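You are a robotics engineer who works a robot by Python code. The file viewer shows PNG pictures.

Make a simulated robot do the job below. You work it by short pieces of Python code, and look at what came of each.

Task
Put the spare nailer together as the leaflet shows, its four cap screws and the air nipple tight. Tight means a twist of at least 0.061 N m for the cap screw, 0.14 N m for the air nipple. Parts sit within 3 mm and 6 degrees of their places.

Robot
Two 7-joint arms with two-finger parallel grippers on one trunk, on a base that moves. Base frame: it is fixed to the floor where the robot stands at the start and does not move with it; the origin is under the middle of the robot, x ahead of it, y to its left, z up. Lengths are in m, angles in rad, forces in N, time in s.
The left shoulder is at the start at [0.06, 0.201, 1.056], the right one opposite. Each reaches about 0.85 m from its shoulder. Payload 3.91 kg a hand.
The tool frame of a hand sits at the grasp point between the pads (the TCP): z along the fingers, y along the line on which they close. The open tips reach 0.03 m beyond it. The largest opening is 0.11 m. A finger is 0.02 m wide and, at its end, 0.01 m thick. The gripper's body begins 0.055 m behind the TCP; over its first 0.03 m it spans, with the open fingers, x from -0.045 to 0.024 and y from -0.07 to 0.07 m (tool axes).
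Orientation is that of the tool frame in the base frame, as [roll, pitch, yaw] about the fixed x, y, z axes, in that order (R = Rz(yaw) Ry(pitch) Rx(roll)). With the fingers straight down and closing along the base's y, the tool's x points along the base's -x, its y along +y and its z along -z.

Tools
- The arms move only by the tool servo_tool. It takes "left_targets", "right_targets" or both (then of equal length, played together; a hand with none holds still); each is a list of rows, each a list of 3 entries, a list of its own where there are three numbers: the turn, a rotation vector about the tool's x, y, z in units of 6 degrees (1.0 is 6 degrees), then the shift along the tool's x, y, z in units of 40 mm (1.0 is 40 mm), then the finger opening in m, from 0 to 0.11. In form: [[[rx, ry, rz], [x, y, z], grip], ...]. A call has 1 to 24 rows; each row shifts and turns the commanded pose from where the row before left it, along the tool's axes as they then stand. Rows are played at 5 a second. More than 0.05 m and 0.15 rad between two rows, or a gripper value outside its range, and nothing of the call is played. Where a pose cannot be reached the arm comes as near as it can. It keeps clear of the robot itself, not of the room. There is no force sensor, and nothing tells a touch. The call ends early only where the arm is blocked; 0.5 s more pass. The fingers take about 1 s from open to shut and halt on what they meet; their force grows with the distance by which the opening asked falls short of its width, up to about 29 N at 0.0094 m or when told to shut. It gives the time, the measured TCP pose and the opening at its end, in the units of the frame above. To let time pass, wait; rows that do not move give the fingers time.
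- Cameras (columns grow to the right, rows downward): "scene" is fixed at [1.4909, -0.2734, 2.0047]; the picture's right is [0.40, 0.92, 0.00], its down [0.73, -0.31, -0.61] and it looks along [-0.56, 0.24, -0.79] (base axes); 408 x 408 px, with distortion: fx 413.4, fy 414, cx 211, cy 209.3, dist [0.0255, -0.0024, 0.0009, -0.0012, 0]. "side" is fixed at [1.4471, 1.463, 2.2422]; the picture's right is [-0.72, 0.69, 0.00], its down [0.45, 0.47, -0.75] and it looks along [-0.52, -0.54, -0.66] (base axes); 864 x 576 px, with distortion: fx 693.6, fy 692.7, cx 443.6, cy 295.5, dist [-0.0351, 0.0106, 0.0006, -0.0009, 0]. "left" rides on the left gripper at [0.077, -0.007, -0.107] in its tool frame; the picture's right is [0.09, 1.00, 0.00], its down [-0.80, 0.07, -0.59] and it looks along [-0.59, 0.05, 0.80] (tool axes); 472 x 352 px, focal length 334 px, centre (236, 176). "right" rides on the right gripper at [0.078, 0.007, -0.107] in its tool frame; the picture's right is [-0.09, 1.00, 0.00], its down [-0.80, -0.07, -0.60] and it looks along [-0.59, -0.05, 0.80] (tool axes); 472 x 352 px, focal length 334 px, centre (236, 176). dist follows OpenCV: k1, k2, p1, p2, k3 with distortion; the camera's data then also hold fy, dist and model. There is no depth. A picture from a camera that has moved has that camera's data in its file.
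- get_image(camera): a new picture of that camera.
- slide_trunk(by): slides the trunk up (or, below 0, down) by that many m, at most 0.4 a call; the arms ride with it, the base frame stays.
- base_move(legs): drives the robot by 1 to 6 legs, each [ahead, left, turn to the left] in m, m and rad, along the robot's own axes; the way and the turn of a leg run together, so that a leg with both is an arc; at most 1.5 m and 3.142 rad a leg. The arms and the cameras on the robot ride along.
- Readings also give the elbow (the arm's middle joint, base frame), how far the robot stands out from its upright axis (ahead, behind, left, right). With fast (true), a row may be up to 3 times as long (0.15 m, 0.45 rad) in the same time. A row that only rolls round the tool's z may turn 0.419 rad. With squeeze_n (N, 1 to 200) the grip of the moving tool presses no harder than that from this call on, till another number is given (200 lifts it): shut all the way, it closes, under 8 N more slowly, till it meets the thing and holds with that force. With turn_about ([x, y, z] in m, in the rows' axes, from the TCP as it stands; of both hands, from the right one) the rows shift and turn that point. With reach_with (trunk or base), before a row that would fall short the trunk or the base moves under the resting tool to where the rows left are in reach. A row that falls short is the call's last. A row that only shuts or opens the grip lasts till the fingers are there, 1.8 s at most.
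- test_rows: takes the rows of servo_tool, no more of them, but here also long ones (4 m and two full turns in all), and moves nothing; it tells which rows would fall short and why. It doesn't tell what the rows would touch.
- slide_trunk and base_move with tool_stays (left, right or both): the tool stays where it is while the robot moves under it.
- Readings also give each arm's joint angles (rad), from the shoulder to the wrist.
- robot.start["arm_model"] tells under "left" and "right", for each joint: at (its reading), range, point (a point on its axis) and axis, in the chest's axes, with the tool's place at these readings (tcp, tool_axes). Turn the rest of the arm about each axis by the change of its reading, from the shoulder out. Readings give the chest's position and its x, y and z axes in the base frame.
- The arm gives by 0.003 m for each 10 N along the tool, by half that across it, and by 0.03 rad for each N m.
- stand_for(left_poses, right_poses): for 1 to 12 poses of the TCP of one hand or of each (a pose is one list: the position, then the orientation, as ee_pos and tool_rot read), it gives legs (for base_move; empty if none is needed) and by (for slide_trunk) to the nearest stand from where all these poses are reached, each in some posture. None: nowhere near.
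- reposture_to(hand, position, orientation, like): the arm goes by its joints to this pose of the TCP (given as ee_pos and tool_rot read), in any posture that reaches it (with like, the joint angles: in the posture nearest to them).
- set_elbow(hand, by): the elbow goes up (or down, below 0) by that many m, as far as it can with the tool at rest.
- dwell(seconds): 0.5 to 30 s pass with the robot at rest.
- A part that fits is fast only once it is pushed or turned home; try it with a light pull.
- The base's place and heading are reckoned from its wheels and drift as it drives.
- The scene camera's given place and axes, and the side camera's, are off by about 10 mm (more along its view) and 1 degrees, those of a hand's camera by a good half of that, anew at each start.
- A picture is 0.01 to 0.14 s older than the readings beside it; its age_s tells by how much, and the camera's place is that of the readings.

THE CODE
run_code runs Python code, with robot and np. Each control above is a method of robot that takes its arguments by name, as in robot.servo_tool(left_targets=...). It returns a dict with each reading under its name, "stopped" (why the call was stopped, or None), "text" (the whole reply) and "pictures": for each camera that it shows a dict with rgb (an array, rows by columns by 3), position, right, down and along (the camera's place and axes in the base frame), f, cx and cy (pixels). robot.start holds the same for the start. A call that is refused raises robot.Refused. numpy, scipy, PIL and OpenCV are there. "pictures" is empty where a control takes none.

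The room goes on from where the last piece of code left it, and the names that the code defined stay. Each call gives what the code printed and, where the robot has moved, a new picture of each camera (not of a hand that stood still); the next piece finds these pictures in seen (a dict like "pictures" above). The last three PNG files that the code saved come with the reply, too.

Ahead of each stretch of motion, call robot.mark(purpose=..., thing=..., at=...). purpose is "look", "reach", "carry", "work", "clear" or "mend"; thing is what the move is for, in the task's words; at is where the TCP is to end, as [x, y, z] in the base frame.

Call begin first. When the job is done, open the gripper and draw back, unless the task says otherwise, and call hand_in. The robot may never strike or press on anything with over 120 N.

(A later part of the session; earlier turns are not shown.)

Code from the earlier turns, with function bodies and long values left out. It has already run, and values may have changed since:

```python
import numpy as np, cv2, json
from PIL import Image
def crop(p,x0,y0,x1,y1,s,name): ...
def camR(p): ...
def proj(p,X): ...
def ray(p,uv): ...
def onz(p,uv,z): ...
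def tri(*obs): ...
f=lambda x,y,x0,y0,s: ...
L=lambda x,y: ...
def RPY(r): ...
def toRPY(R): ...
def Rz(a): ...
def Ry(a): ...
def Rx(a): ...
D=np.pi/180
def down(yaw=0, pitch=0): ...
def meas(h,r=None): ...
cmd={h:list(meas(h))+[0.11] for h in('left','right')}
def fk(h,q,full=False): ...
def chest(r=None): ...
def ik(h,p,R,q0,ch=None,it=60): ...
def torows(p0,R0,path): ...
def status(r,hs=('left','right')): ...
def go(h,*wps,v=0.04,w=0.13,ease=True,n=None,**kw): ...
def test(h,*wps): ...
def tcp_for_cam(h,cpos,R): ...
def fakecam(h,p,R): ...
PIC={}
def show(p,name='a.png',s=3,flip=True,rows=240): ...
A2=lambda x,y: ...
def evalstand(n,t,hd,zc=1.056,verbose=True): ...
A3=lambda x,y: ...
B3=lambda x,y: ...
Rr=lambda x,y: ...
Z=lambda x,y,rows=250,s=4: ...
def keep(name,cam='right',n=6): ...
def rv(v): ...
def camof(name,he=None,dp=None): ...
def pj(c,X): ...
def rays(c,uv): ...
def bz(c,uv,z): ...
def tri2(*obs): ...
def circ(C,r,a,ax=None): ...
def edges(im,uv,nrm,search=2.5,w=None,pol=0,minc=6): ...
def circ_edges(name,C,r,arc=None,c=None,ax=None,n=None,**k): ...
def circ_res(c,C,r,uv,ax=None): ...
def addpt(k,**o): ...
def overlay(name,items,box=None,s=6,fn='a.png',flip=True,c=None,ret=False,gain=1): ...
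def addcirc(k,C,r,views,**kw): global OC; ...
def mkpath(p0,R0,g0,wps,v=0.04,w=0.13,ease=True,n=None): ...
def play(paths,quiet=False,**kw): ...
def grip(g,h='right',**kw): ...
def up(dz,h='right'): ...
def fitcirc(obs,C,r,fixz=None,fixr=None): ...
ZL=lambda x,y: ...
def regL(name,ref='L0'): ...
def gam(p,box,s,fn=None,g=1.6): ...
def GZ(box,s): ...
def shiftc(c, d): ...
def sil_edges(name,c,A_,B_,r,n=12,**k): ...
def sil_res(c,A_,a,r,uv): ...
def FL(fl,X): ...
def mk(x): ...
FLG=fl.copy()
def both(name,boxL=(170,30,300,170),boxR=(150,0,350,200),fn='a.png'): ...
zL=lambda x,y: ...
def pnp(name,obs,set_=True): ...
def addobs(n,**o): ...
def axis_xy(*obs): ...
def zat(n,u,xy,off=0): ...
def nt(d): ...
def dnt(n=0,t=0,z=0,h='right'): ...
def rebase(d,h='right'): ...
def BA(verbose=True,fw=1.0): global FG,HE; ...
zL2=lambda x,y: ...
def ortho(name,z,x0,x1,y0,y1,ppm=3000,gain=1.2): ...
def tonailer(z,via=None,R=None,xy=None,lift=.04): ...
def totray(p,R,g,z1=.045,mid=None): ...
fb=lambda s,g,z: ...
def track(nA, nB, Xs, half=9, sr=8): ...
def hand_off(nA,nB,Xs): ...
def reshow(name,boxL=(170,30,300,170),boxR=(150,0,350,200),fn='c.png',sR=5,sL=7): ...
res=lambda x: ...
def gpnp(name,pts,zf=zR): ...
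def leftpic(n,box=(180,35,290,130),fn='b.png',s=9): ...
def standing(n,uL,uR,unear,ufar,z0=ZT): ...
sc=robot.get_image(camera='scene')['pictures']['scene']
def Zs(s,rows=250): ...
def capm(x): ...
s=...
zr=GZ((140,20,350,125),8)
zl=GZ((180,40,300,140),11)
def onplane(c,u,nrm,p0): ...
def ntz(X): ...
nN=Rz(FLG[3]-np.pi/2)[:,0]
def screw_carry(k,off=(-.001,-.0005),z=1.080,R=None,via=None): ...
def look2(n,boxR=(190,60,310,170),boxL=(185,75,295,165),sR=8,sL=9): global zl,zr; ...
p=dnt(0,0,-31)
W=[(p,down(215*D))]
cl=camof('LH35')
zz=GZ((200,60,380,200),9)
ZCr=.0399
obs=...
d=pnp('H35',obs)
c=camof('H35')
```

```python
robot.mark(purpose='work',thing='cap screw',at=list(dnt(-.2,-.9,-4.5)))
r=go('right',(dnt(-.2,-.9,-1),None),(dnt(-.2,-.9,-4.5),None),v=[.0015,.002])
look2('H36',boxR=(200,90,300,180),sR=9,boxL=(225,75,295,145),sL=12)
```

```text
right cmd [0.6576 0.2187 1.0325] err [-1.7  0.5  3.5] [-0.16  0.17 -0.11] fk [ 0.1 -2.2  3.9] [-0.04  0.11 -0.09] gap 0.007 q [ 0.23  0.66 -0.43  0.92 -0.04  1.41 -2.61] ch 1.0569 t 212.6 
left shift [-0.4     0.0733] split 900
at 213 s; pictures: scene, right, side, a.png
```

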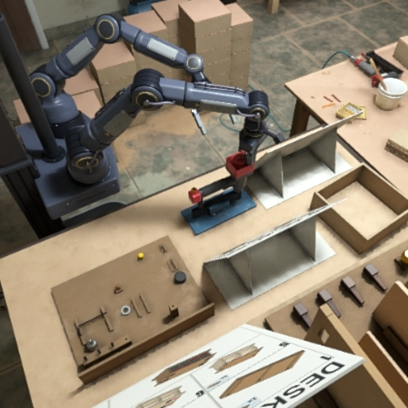

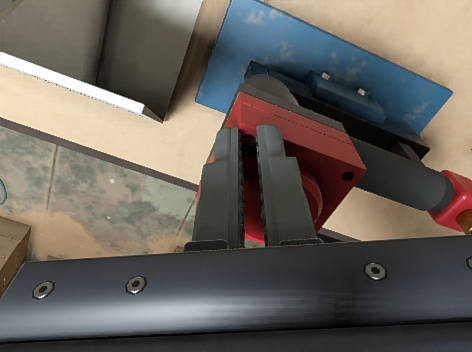

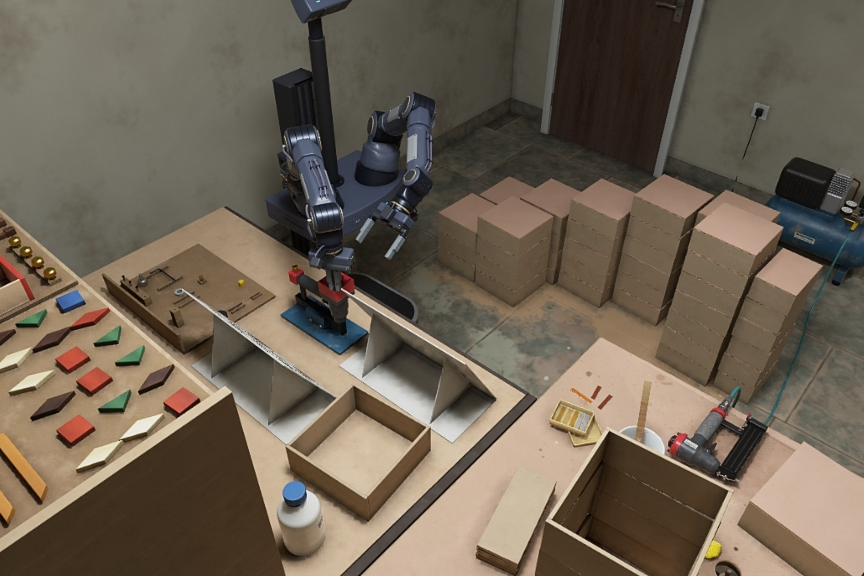

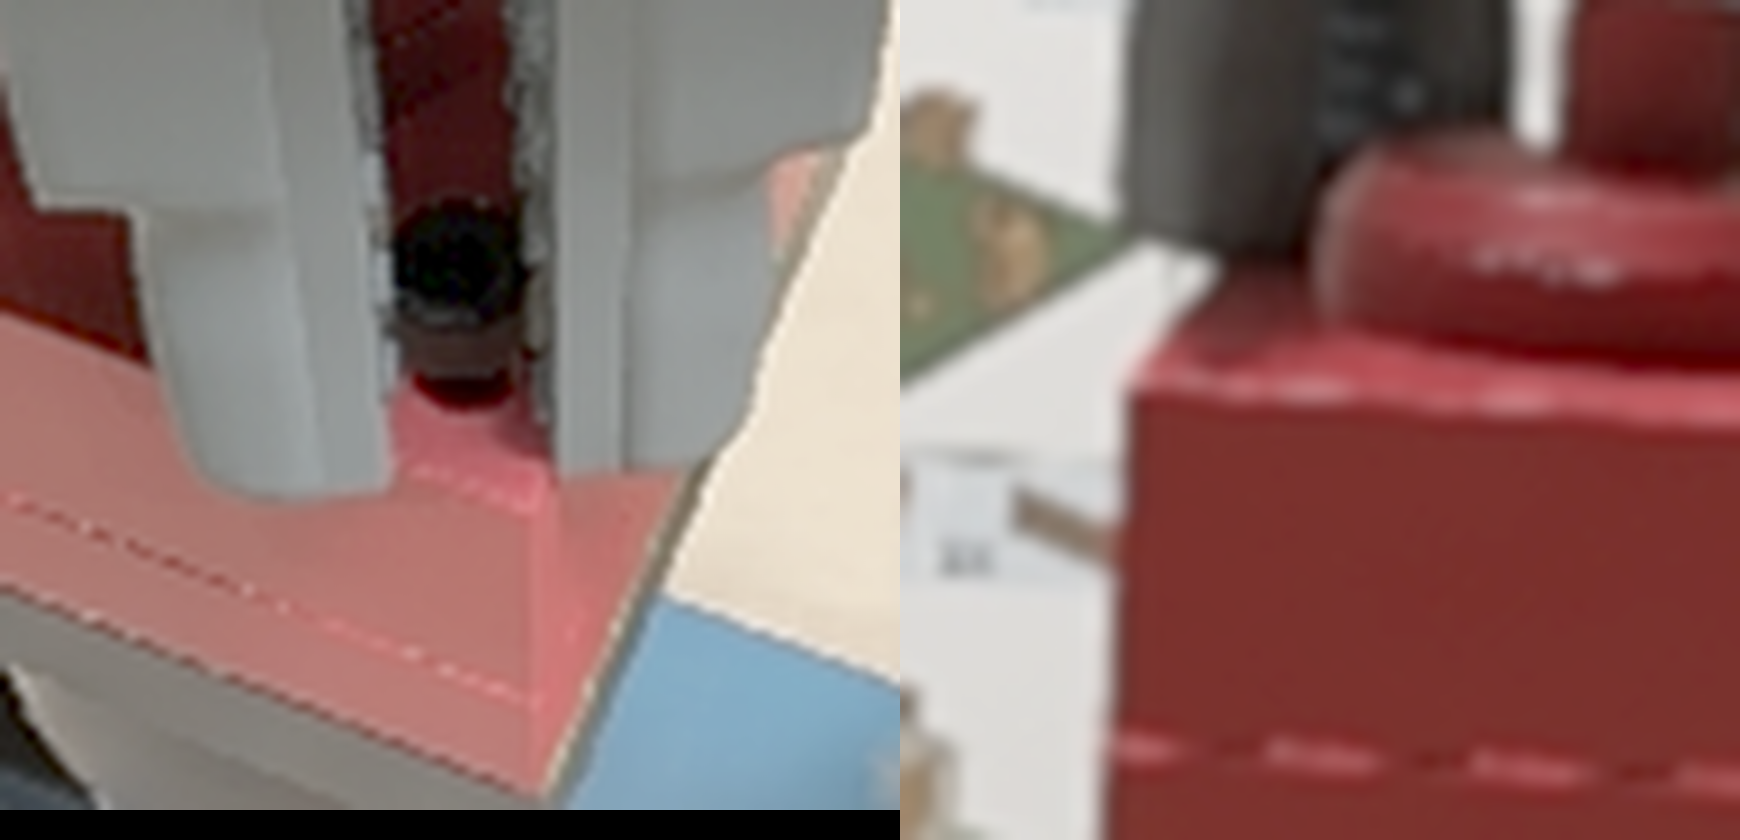

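```python
cl=camof('LH36')
print('fingertip',ntz(onplane(cl,zl(1185,245),nN,FLG[:3]+.02*nN)))
CP=[(.035,-.035,ZCr),(.028,-.028,ZCr),(.035,.035,.0018),(.035,-.035,.0018),(.035,.035,-.0132),(.035,-.035,-.0132)]
d=hand_off('H35','H36',[FL(FLG,X)[0] for X in CP]);c=camof('H36')
print('tcp',ntz(cmd['right'][0]+d[:3]))
A_=gam(PIC['H35'],(225,120,275,170),16,g=2.6);B_=gam(PIC['H36'],(225,120,275,170),16,g=2.6)
Image.fromarray(np.hstack([A_,B_])).save('a.png')
```

```text
fingertip [20.   37.15 41.62]
H36 hand offset mm [-0.82  0.28  3.97] deg [-0.08  0.01 -0.09] res [-0.1 -0.2 -0.   0.1  0.2 -0.3  0.2  0.4 -0.3  0.1  0.1  0. ]
tcp [27.07 27.8  72.87]
at 213 s; pictures: a.png
```

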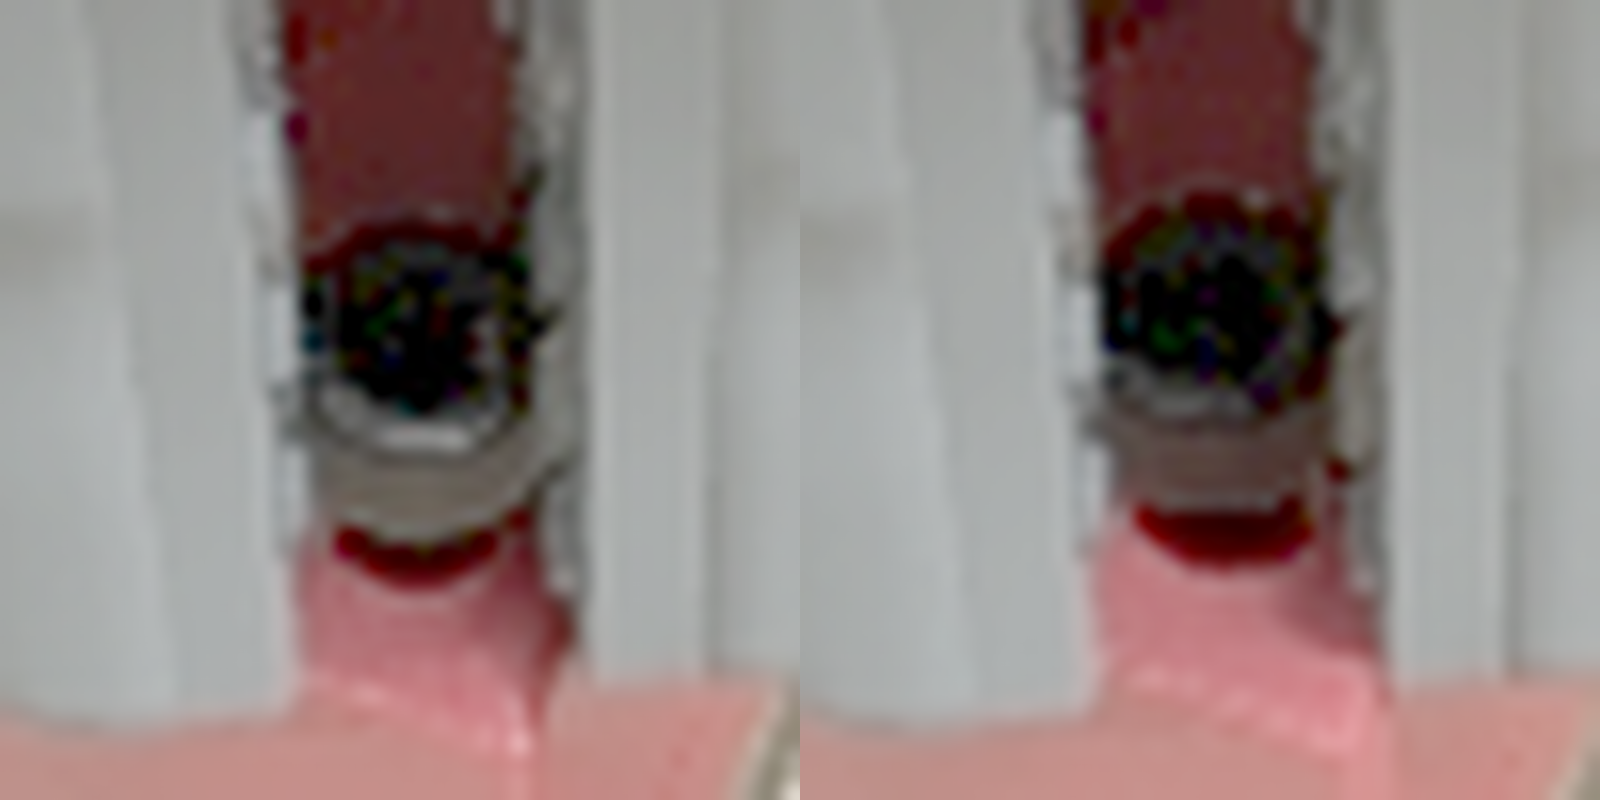

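```python
def yawof(R): return np.arctan2(-R[1,0],-R[0,0])
PSI=215*D
def rollpath(p,y0,y1,g,step=22*D,first=(8*D,15*D),last=(10*D,)):
    tot=abs(y1-y0);sg=np.sign(y1-y0);mid=tot-sum(first)-sum(last);n=int(np.ceil(mid/step))
    st=list(first)+[mid/n]*n+list(last)
    return [(np.array(p,float),down(y0+sg*a),g) for a in np.cumsum(st)]
p=dnt(.6,0,.3)
pa=[(p,down(PSI-4*D),0.0)]+rollpath(p,PSI-4*D,-100*D,0.0)
rows=torows(cmd['right'][0],cmd['right'][1],pa);print(len(rows),rows[:3])
print(robot.test_rows(right_targets=rows)['text'])
```

```text
17 [[[0.0, 0.0, 0.6666666666666646], [0.013164707432564164, 0.007189609044656962, -0.007499999999999174], 0.0], [[0.0, 0.0, 1.333333333333335], [0.0, 0.0, 0.0], 0.0], [[0.0, 0.0, 2.4999999999999973], [0.0, 0.0, 0.0], 0.0]]
every row is in reach
at 213 s; pictures: scene, side
```

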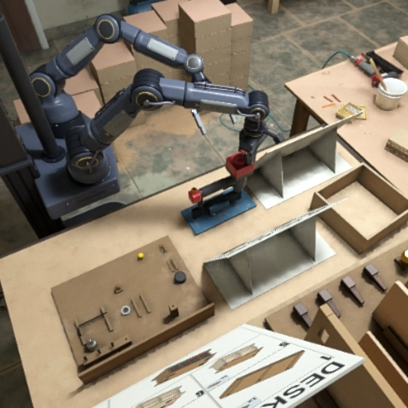

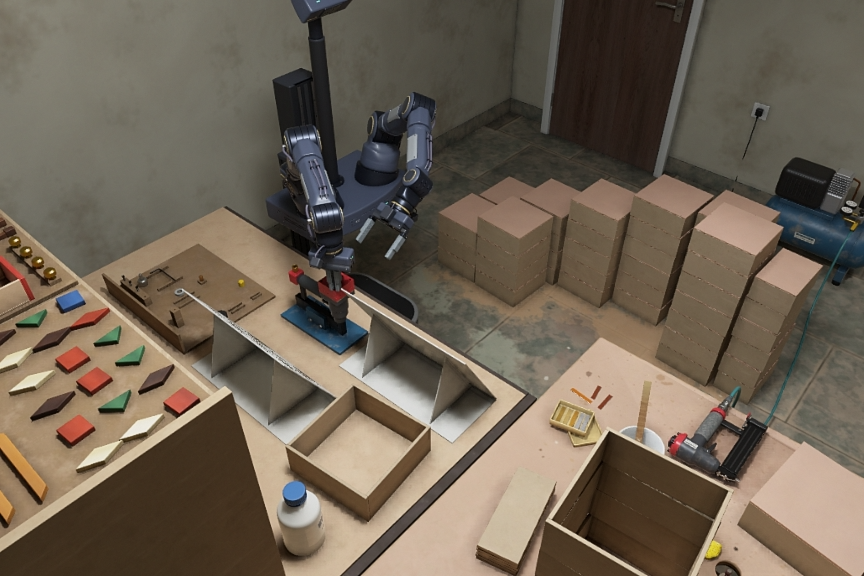

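```python
r=play({'right':pa})
look2('H37',boxR=(200,90,300,180),sR=9,boxL=(225,75,295,145),sL=12)
gam(PIC['H37'],(110,60,310,220),8,'b.png',g=1.9)
```

```text
right cmd [0.6582 0.2188 1.0328] err [-0.6 -1.4  2.7] [-0.13  0.23 -0.02] fk [-0.1 -2.   4. ] [0.11 0.26 0.14] gap 0.007 q [-0.06  0.94 -1.41  0.92  0.75  1.55  2.52] ch 1.0564 t 216.4 
left shift [-0.4144  0.3878] split 900
at 216 s; pictures: scene, right, side, a.png, b.png
```

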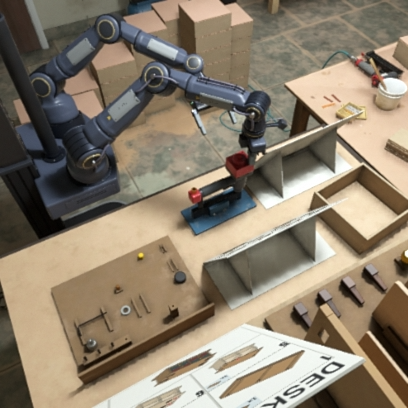

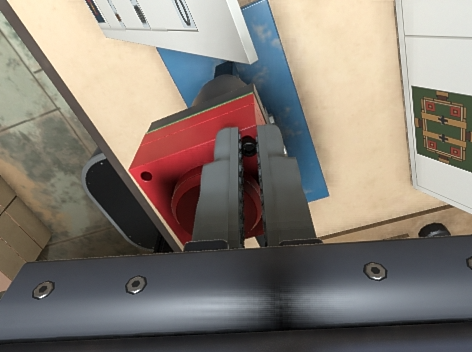

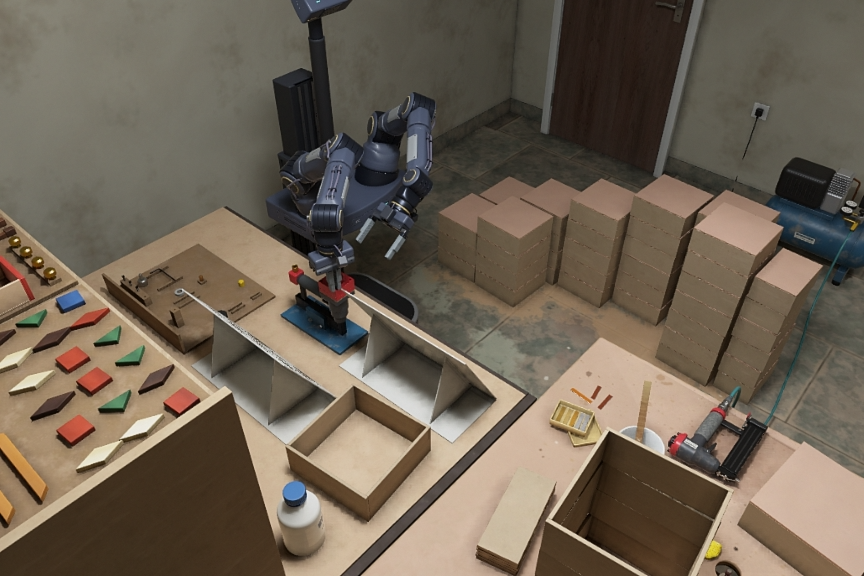

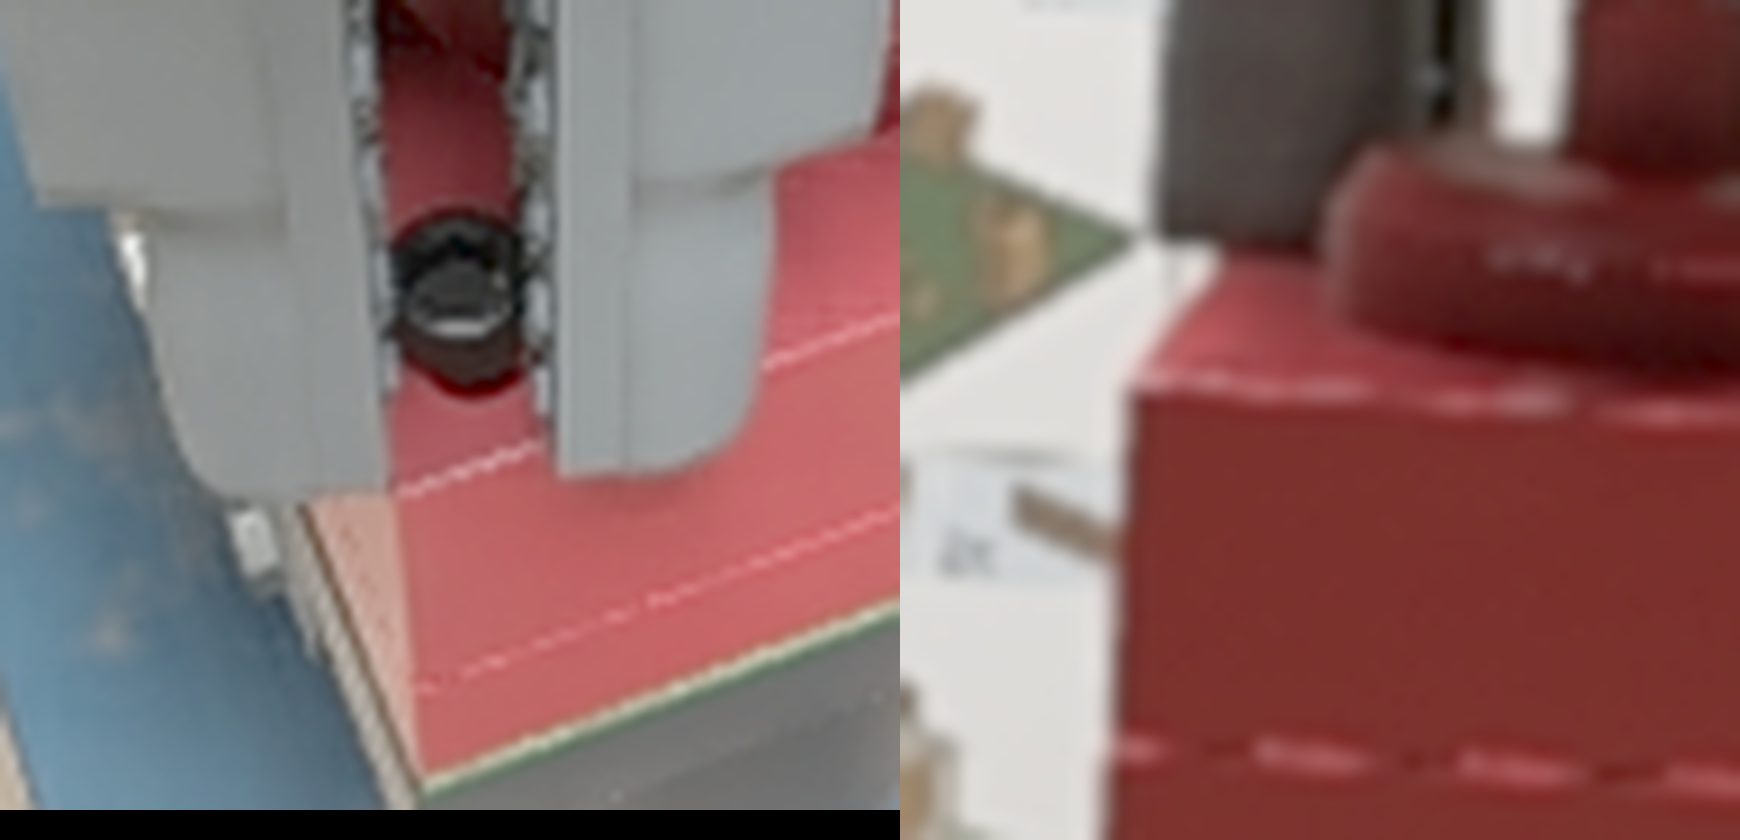

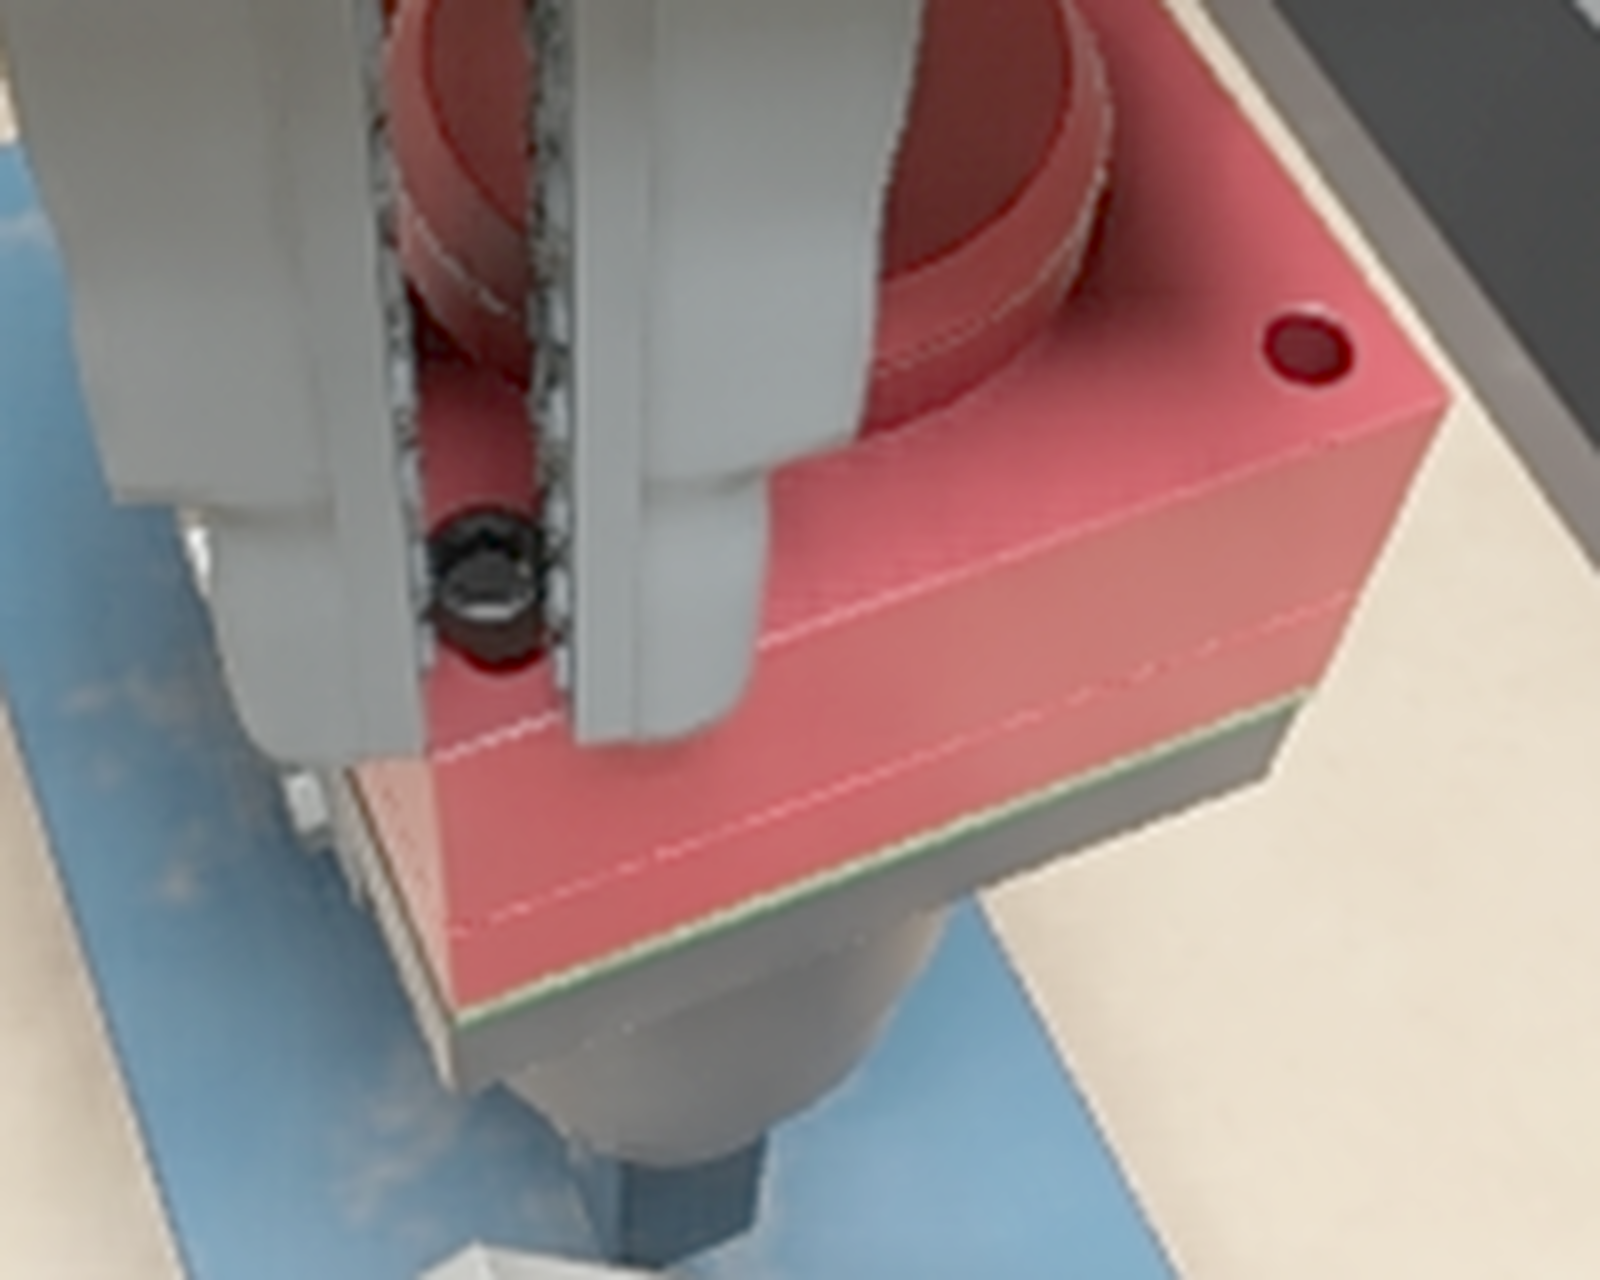

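```python
zz=GZ((110,60,310,220),8)
obs=[(FL(FLG,X),zz(*u)) for X,u in [((-.035,.035,ZCr),(1452,400)),((-.0282,.0282,ZCr),(1309,349)),((.035,.035,ZCr),(434,757)),((.035,.035,.0018),(456,1016)),((-.035,.035,.0018),(1314,686)),((.035,.035,-.0132),(458,1092)),((-.035,.035,-.0132),(1268,779))]]
d=pnp('H37',obs);c=camof('H37')
print('tcp',ntz(cmd['right'][0]+d[:3]))
hx=FL(FLG,(.028,.028,0))[0]
print('head top z',(zat('H37',zr(461,275),hx[:2])-FLG[2])*1e3,'head bottom near',(zat('H37',zr(468,385),hx[:2],-.0036)-FLG[2])*1e3)
for n,zq,u in (('H35',GZ((200,60,380,200),9),(1181,456)),('H36',zr,(458,262))): print(n,(zat(n,zq(*u),hx[:2])-FLG[2])*1e3)
print('fingertip',ntz(onplane(camof('LH37'),zl(1185,243),nN,FLG[:3]+.02*nN)))
a=keep('H37b',n=20)
gam(a,(225,120,275,170),20,'a.png',g=2.2)
```

```text
H37 hand offset mm [ 0.13 -0.04  2.61] deg [-0.15  0.29  0.36] res [-0.   0.3  0.4 -0.1 -0.2 -0.7  0.3  0.1 -0.   0.2 -0.1 -0.1 -0.3  0.5]
tcp [28.56 27.35 71.81]
head top z 47.20080714367691 head bottom near 42.04838966034274
H35 48.953287240631084
H36 50.27920795603702
fingertip [20.   37.16 41.49]
at 216 s; pictures: a.png
```

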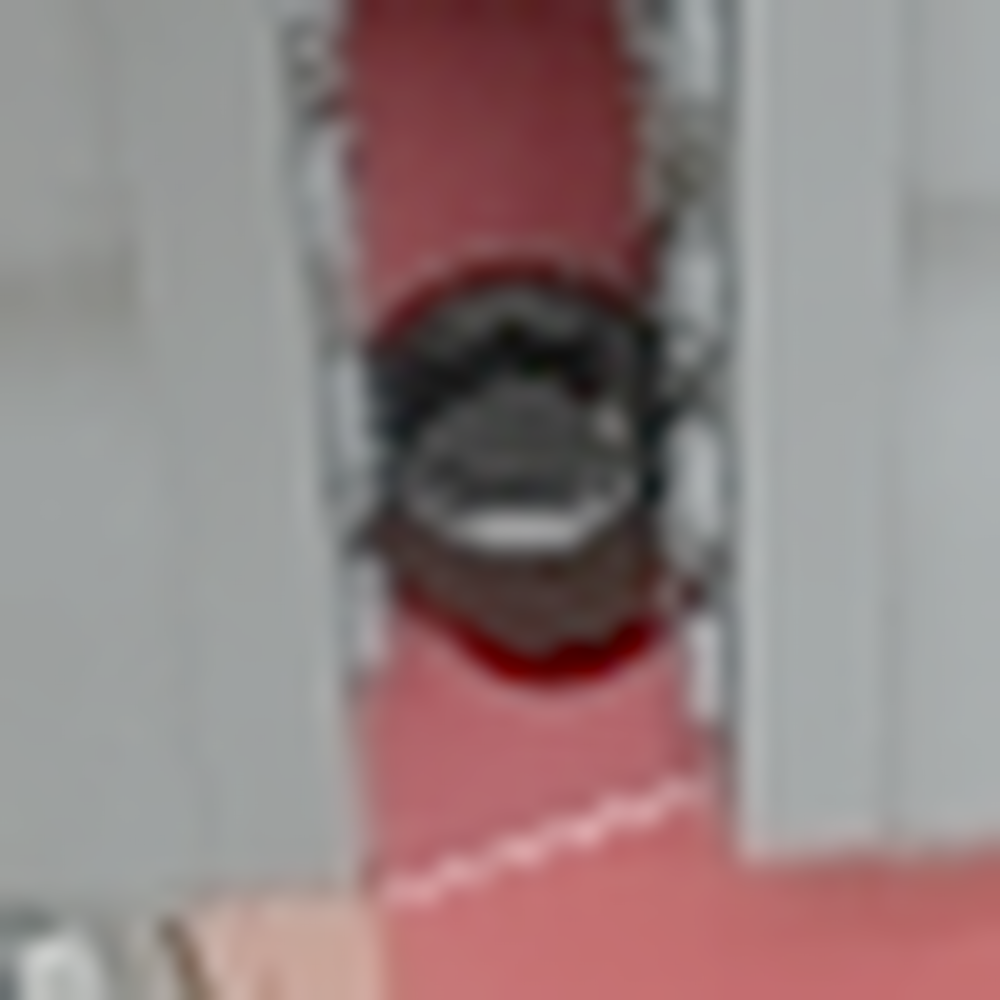

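```python
PS0=220*D;PS1=-100*D
def rewind(p,y1,y0,lift=.013,g=.0135):
    up=np.array(p)+[0,0,lift]
    pa=[(cmd['right'][0].copy(),down(y1),g),(np.array(p)+[0,0,lift*.55],down(y1),g),(up,down(y1+7*D),g)]+rollpath(up,y1+7*D,y0,g,step=23.5*D,first=(16*D,),last=(14*D,))
    return pa
P1=cmd['right'][0].copy()
r=play({'right':rewind(P1,PS1,PS0)})
look2('H38',boxR=(200,90,300,180),sR=9,boxL=(235,85,285,135),sL=17)
```

```text
right cmd [0.6582 0.2188 1.0458] err [0.8 1.7 1.1] [0.32 0.12 0.16] fk [ 1.4 -0.7  2.3] [0.46 0.02 0.24] gap 0.0138 q [ 0.24  0.65 -0.42  0.9  -0.04  1.44 -2.7 ] ch 1.0569 t 220.9 
left shift [-0.4384  0.4821] split 900
at 221 s; pictures: scene, right, side, a.png
```

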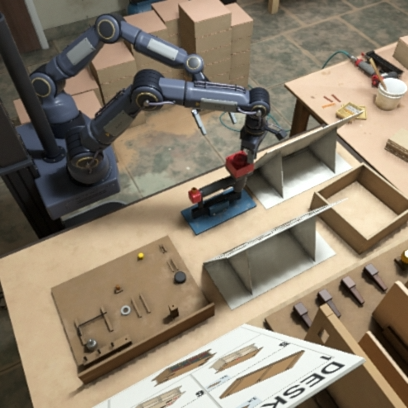

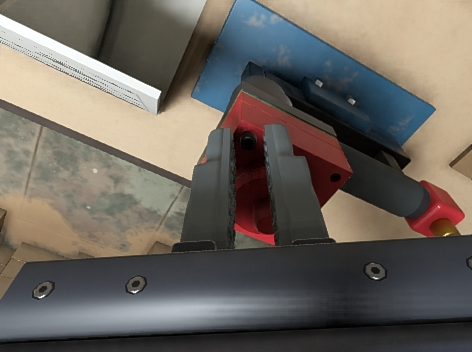

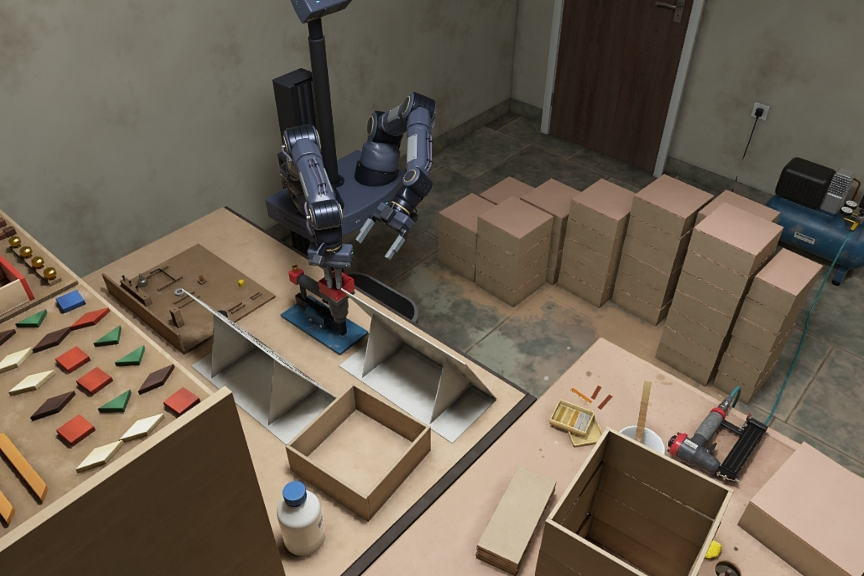

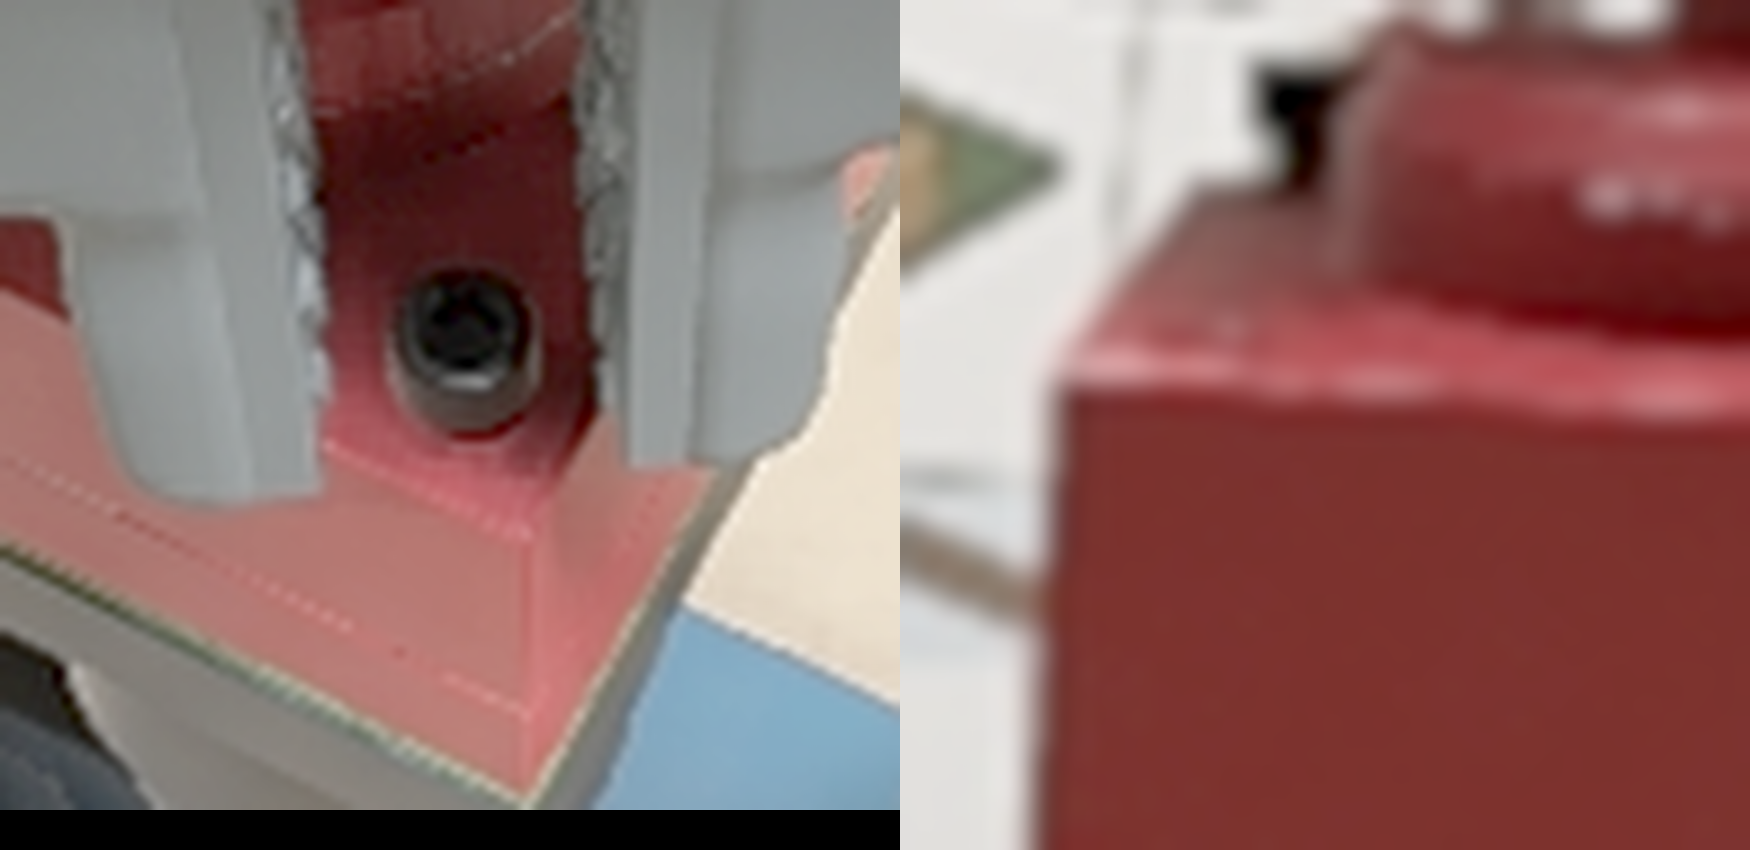

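```python
cl=camof('LH38')
print('head top',ntz(onplane(cl,zl(1290,66),nN,FLG[:3]+.028*nN)),'bottom',ntz(onplane(cl,zl(1270,135),nN,FLG[:3]+.028*nN)),'left edge',ntz(onplane(cl,zl(1254,95),nN,FLG[:3]+.028*nN)),'far edge',ntz(onplane(cl,zl(1240,186),nN,FLG[:3]+.035*nN)))
d=hand_off('H35','H38',[FL(FLG,X)[0] for X in CP]);c=camof('H38')
print('tcp',ntz(cmd['right'][0]+d[:3]),'cmd',ntz(cmd['right'][0]))
print('head top z',(zat('H38',zr(462,328),hx[:2])-FLG[2])*1e3, ntz(bz(c,zr(462,328),FLG[2]+.0475)))
```

```text
head top [28.   29.33 47.11] bottom [28.   30.22 43.06] left edge [28.   31.29 45.3 ] far edge [35.   32.27 39.02]
H38 hand offset mm [ 1.51  0.48 -1.23] deg [ 0.08  0.04 -0.18] res [ 0.6  0.1  0.3  0.1 -1.6  0.3 -0.5 -0.4  2.2 -0.6 -1.   0.4]
tcp [30.   27.69 80.97] cmd [28.44 27.41 82.2 ]
head top z 47.33117843143142 [28.77 26.85 47.5 ]
at 221 s; pictures: none, as the robot has not moved
```

```python
P1=FL(FLG,(.0279,.0274,0))[0];P1[2]=1.033
def takehead(p,y0,g=.0135):
    return [(np.array(p)+[0,0,.006],down(y0),g),(np.array(p)+[0,0,.0015],down(y0),g),(np.array(p),down(y0),g),(np.array(p),down(y0),0.0)]
r=play({'right':takehead(P1,PS0)})
keep('H39',n=10);print(r['right_finger_gap'])
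if r['right_finger_gap']>.005:
    r=play({'right':rollpath(P1,PS0,PS1,0.0)})
look2('H40',boxR=(200,90,300,180),sR=9,boxL=(235,85,285,135),sL=17)
A_=gam(PIC['H39'],(225,120,275,170),16,g=2.4);B_=gam(PIC['H40'],(225,120,275,170),16,g=2.4)
Image.fromarray(np.hstack([A_,B_])).save('b.png')
```

```text
right cmd [0.6577 0.2187 1.033 ] err [0.8 1.6 1.8] [0.23 0.04 0.05] fk [ 1.2 -1.2  3.8] [ 0.51  0.08 -0.03] gap 0.0073 q [ 0.24  0.66 -0.42  0.93 -0.04  1.4  -2.7 ] ch 1.0569 t 222.7 
0.0073
right cmd [0.6577 0.2187 1.033 ] err [ 0.7 -1.4  2.4] [-0.06 -0.02 -0.47] fk [ 0.8 -2.   1.8] [ 0.03  0.09 -0.54] gap 0.0069 q [-0.06  0.95 -1.42  0.93  0.77  1.55  2.53] ch 1.0585 t 226.5 
left shift [-0.3678  0.2901] split 900
at 227 s; pictures: scene, right, side, a.png, b.png
```

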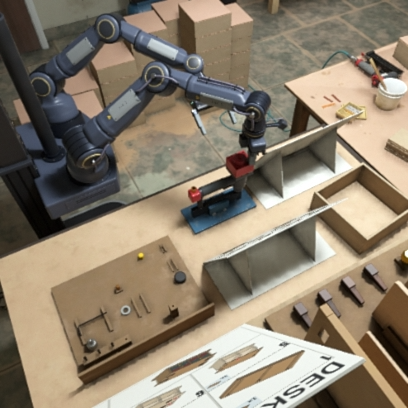

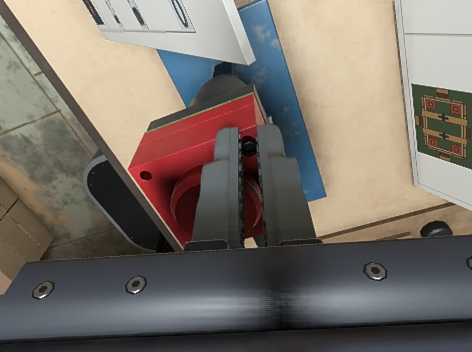

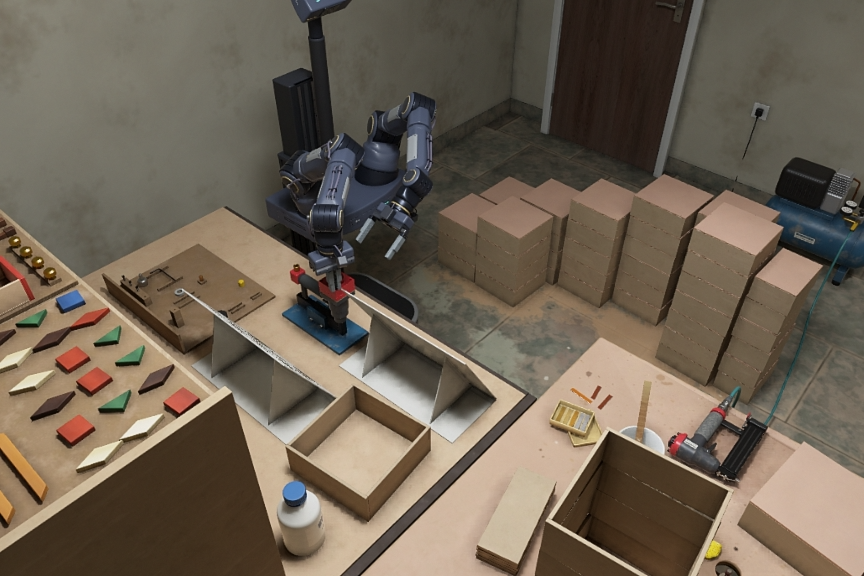

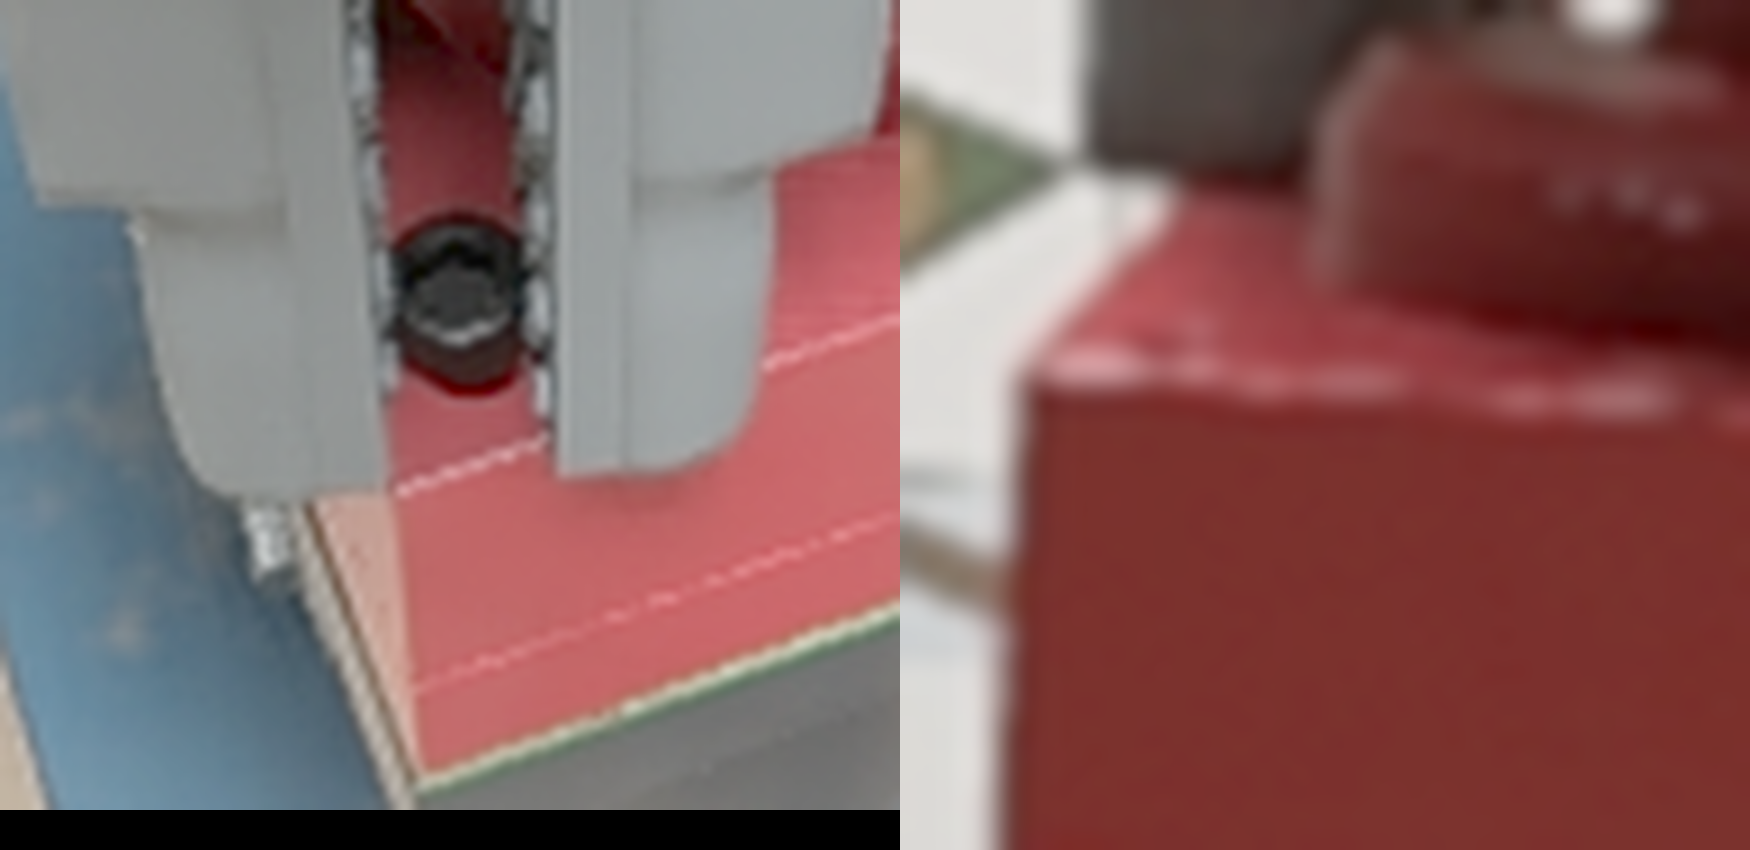

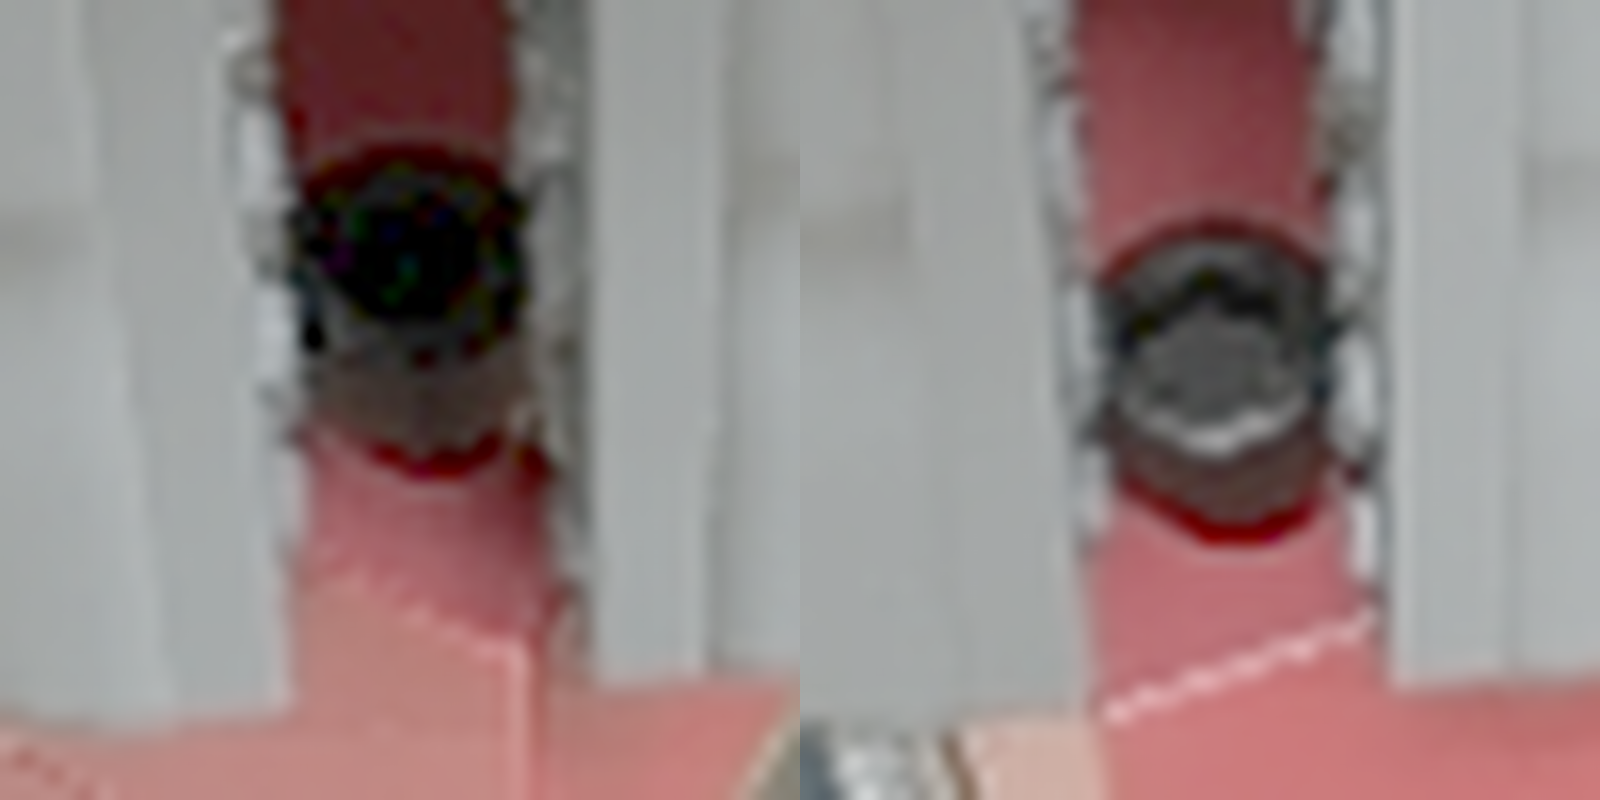

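```python
def avgimg(cam,n=8): return np.mean([robot.get_image(camera=cam)['pictures'][cam]['rgb'].astype(float) for _ in range(n)],0).astype(np.uint8)
s1=avgimg('scene');s2=avgimg('side')
a0=sc['rgb'][150:250,165:275];a1=s1[150:250,165:275]
b0=s['rgb'][255:365,265:385] if isinstance(s,dict) else PIC['sd2']['rgb'][255:365,265:385];b1=s2[255:365,265:385]
up_=lambda m,k:cv2.resize(np.ascontiguousarray(m),None,fx=k,fy=k,interpolation=cv2.INTER_LANCZOS4)
Image.fromarray(np.hstack([up_(a0,8),up_(a1,8)])).save('a.png')
Image.fromarray(np.hstack([up_(b0,7),up_(b1,7)])).save('b.png')
Image.fromarray(np.vstack([gam(PIC['LH38'],(0,0,300,140),6),gam(PIC['LH40'],(0,0,300,140),6)])).save('c.png')
```

```text
Traceback (most recent call last):
  File "code115", line 5, in <module>
    b0=s['rgb'][255:365,265:385] if isinstance(s,dict) else PIC['sd2']['rgb'][255:365,265:385];b1=s2[255:365,265:385]
       ~^^^^^^^
KeyError: 'rgb'
at 227 s; pictures: none, as the robot has not moved
```

```python
up_=lambda m,k:cv2.resize(np.ascontiguousarray(m),None,fx=k,fy=k,interpolation=cv2.INTER_LANCZOS4)
b0=PIC['sd2']['rgb'][255:365,265:385];b1=s2[255:365,265:385]
Image.fromarray(np.hstack([up_(a0,8),up_(a1,8)])).save('a.png')
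Image.fromarray(np.hstack([up_(b0,7),up_(b1,7)])).save('b.png')
Image.fromarray(np.vstack([gam(PIC['LH38'],(0,0,300,140),6),gam(PIC['LH40'],(0,0,300,140),6)])).save('c.png')
```

```text
at 227 s; pictures: a.png, b.png, c.png
```

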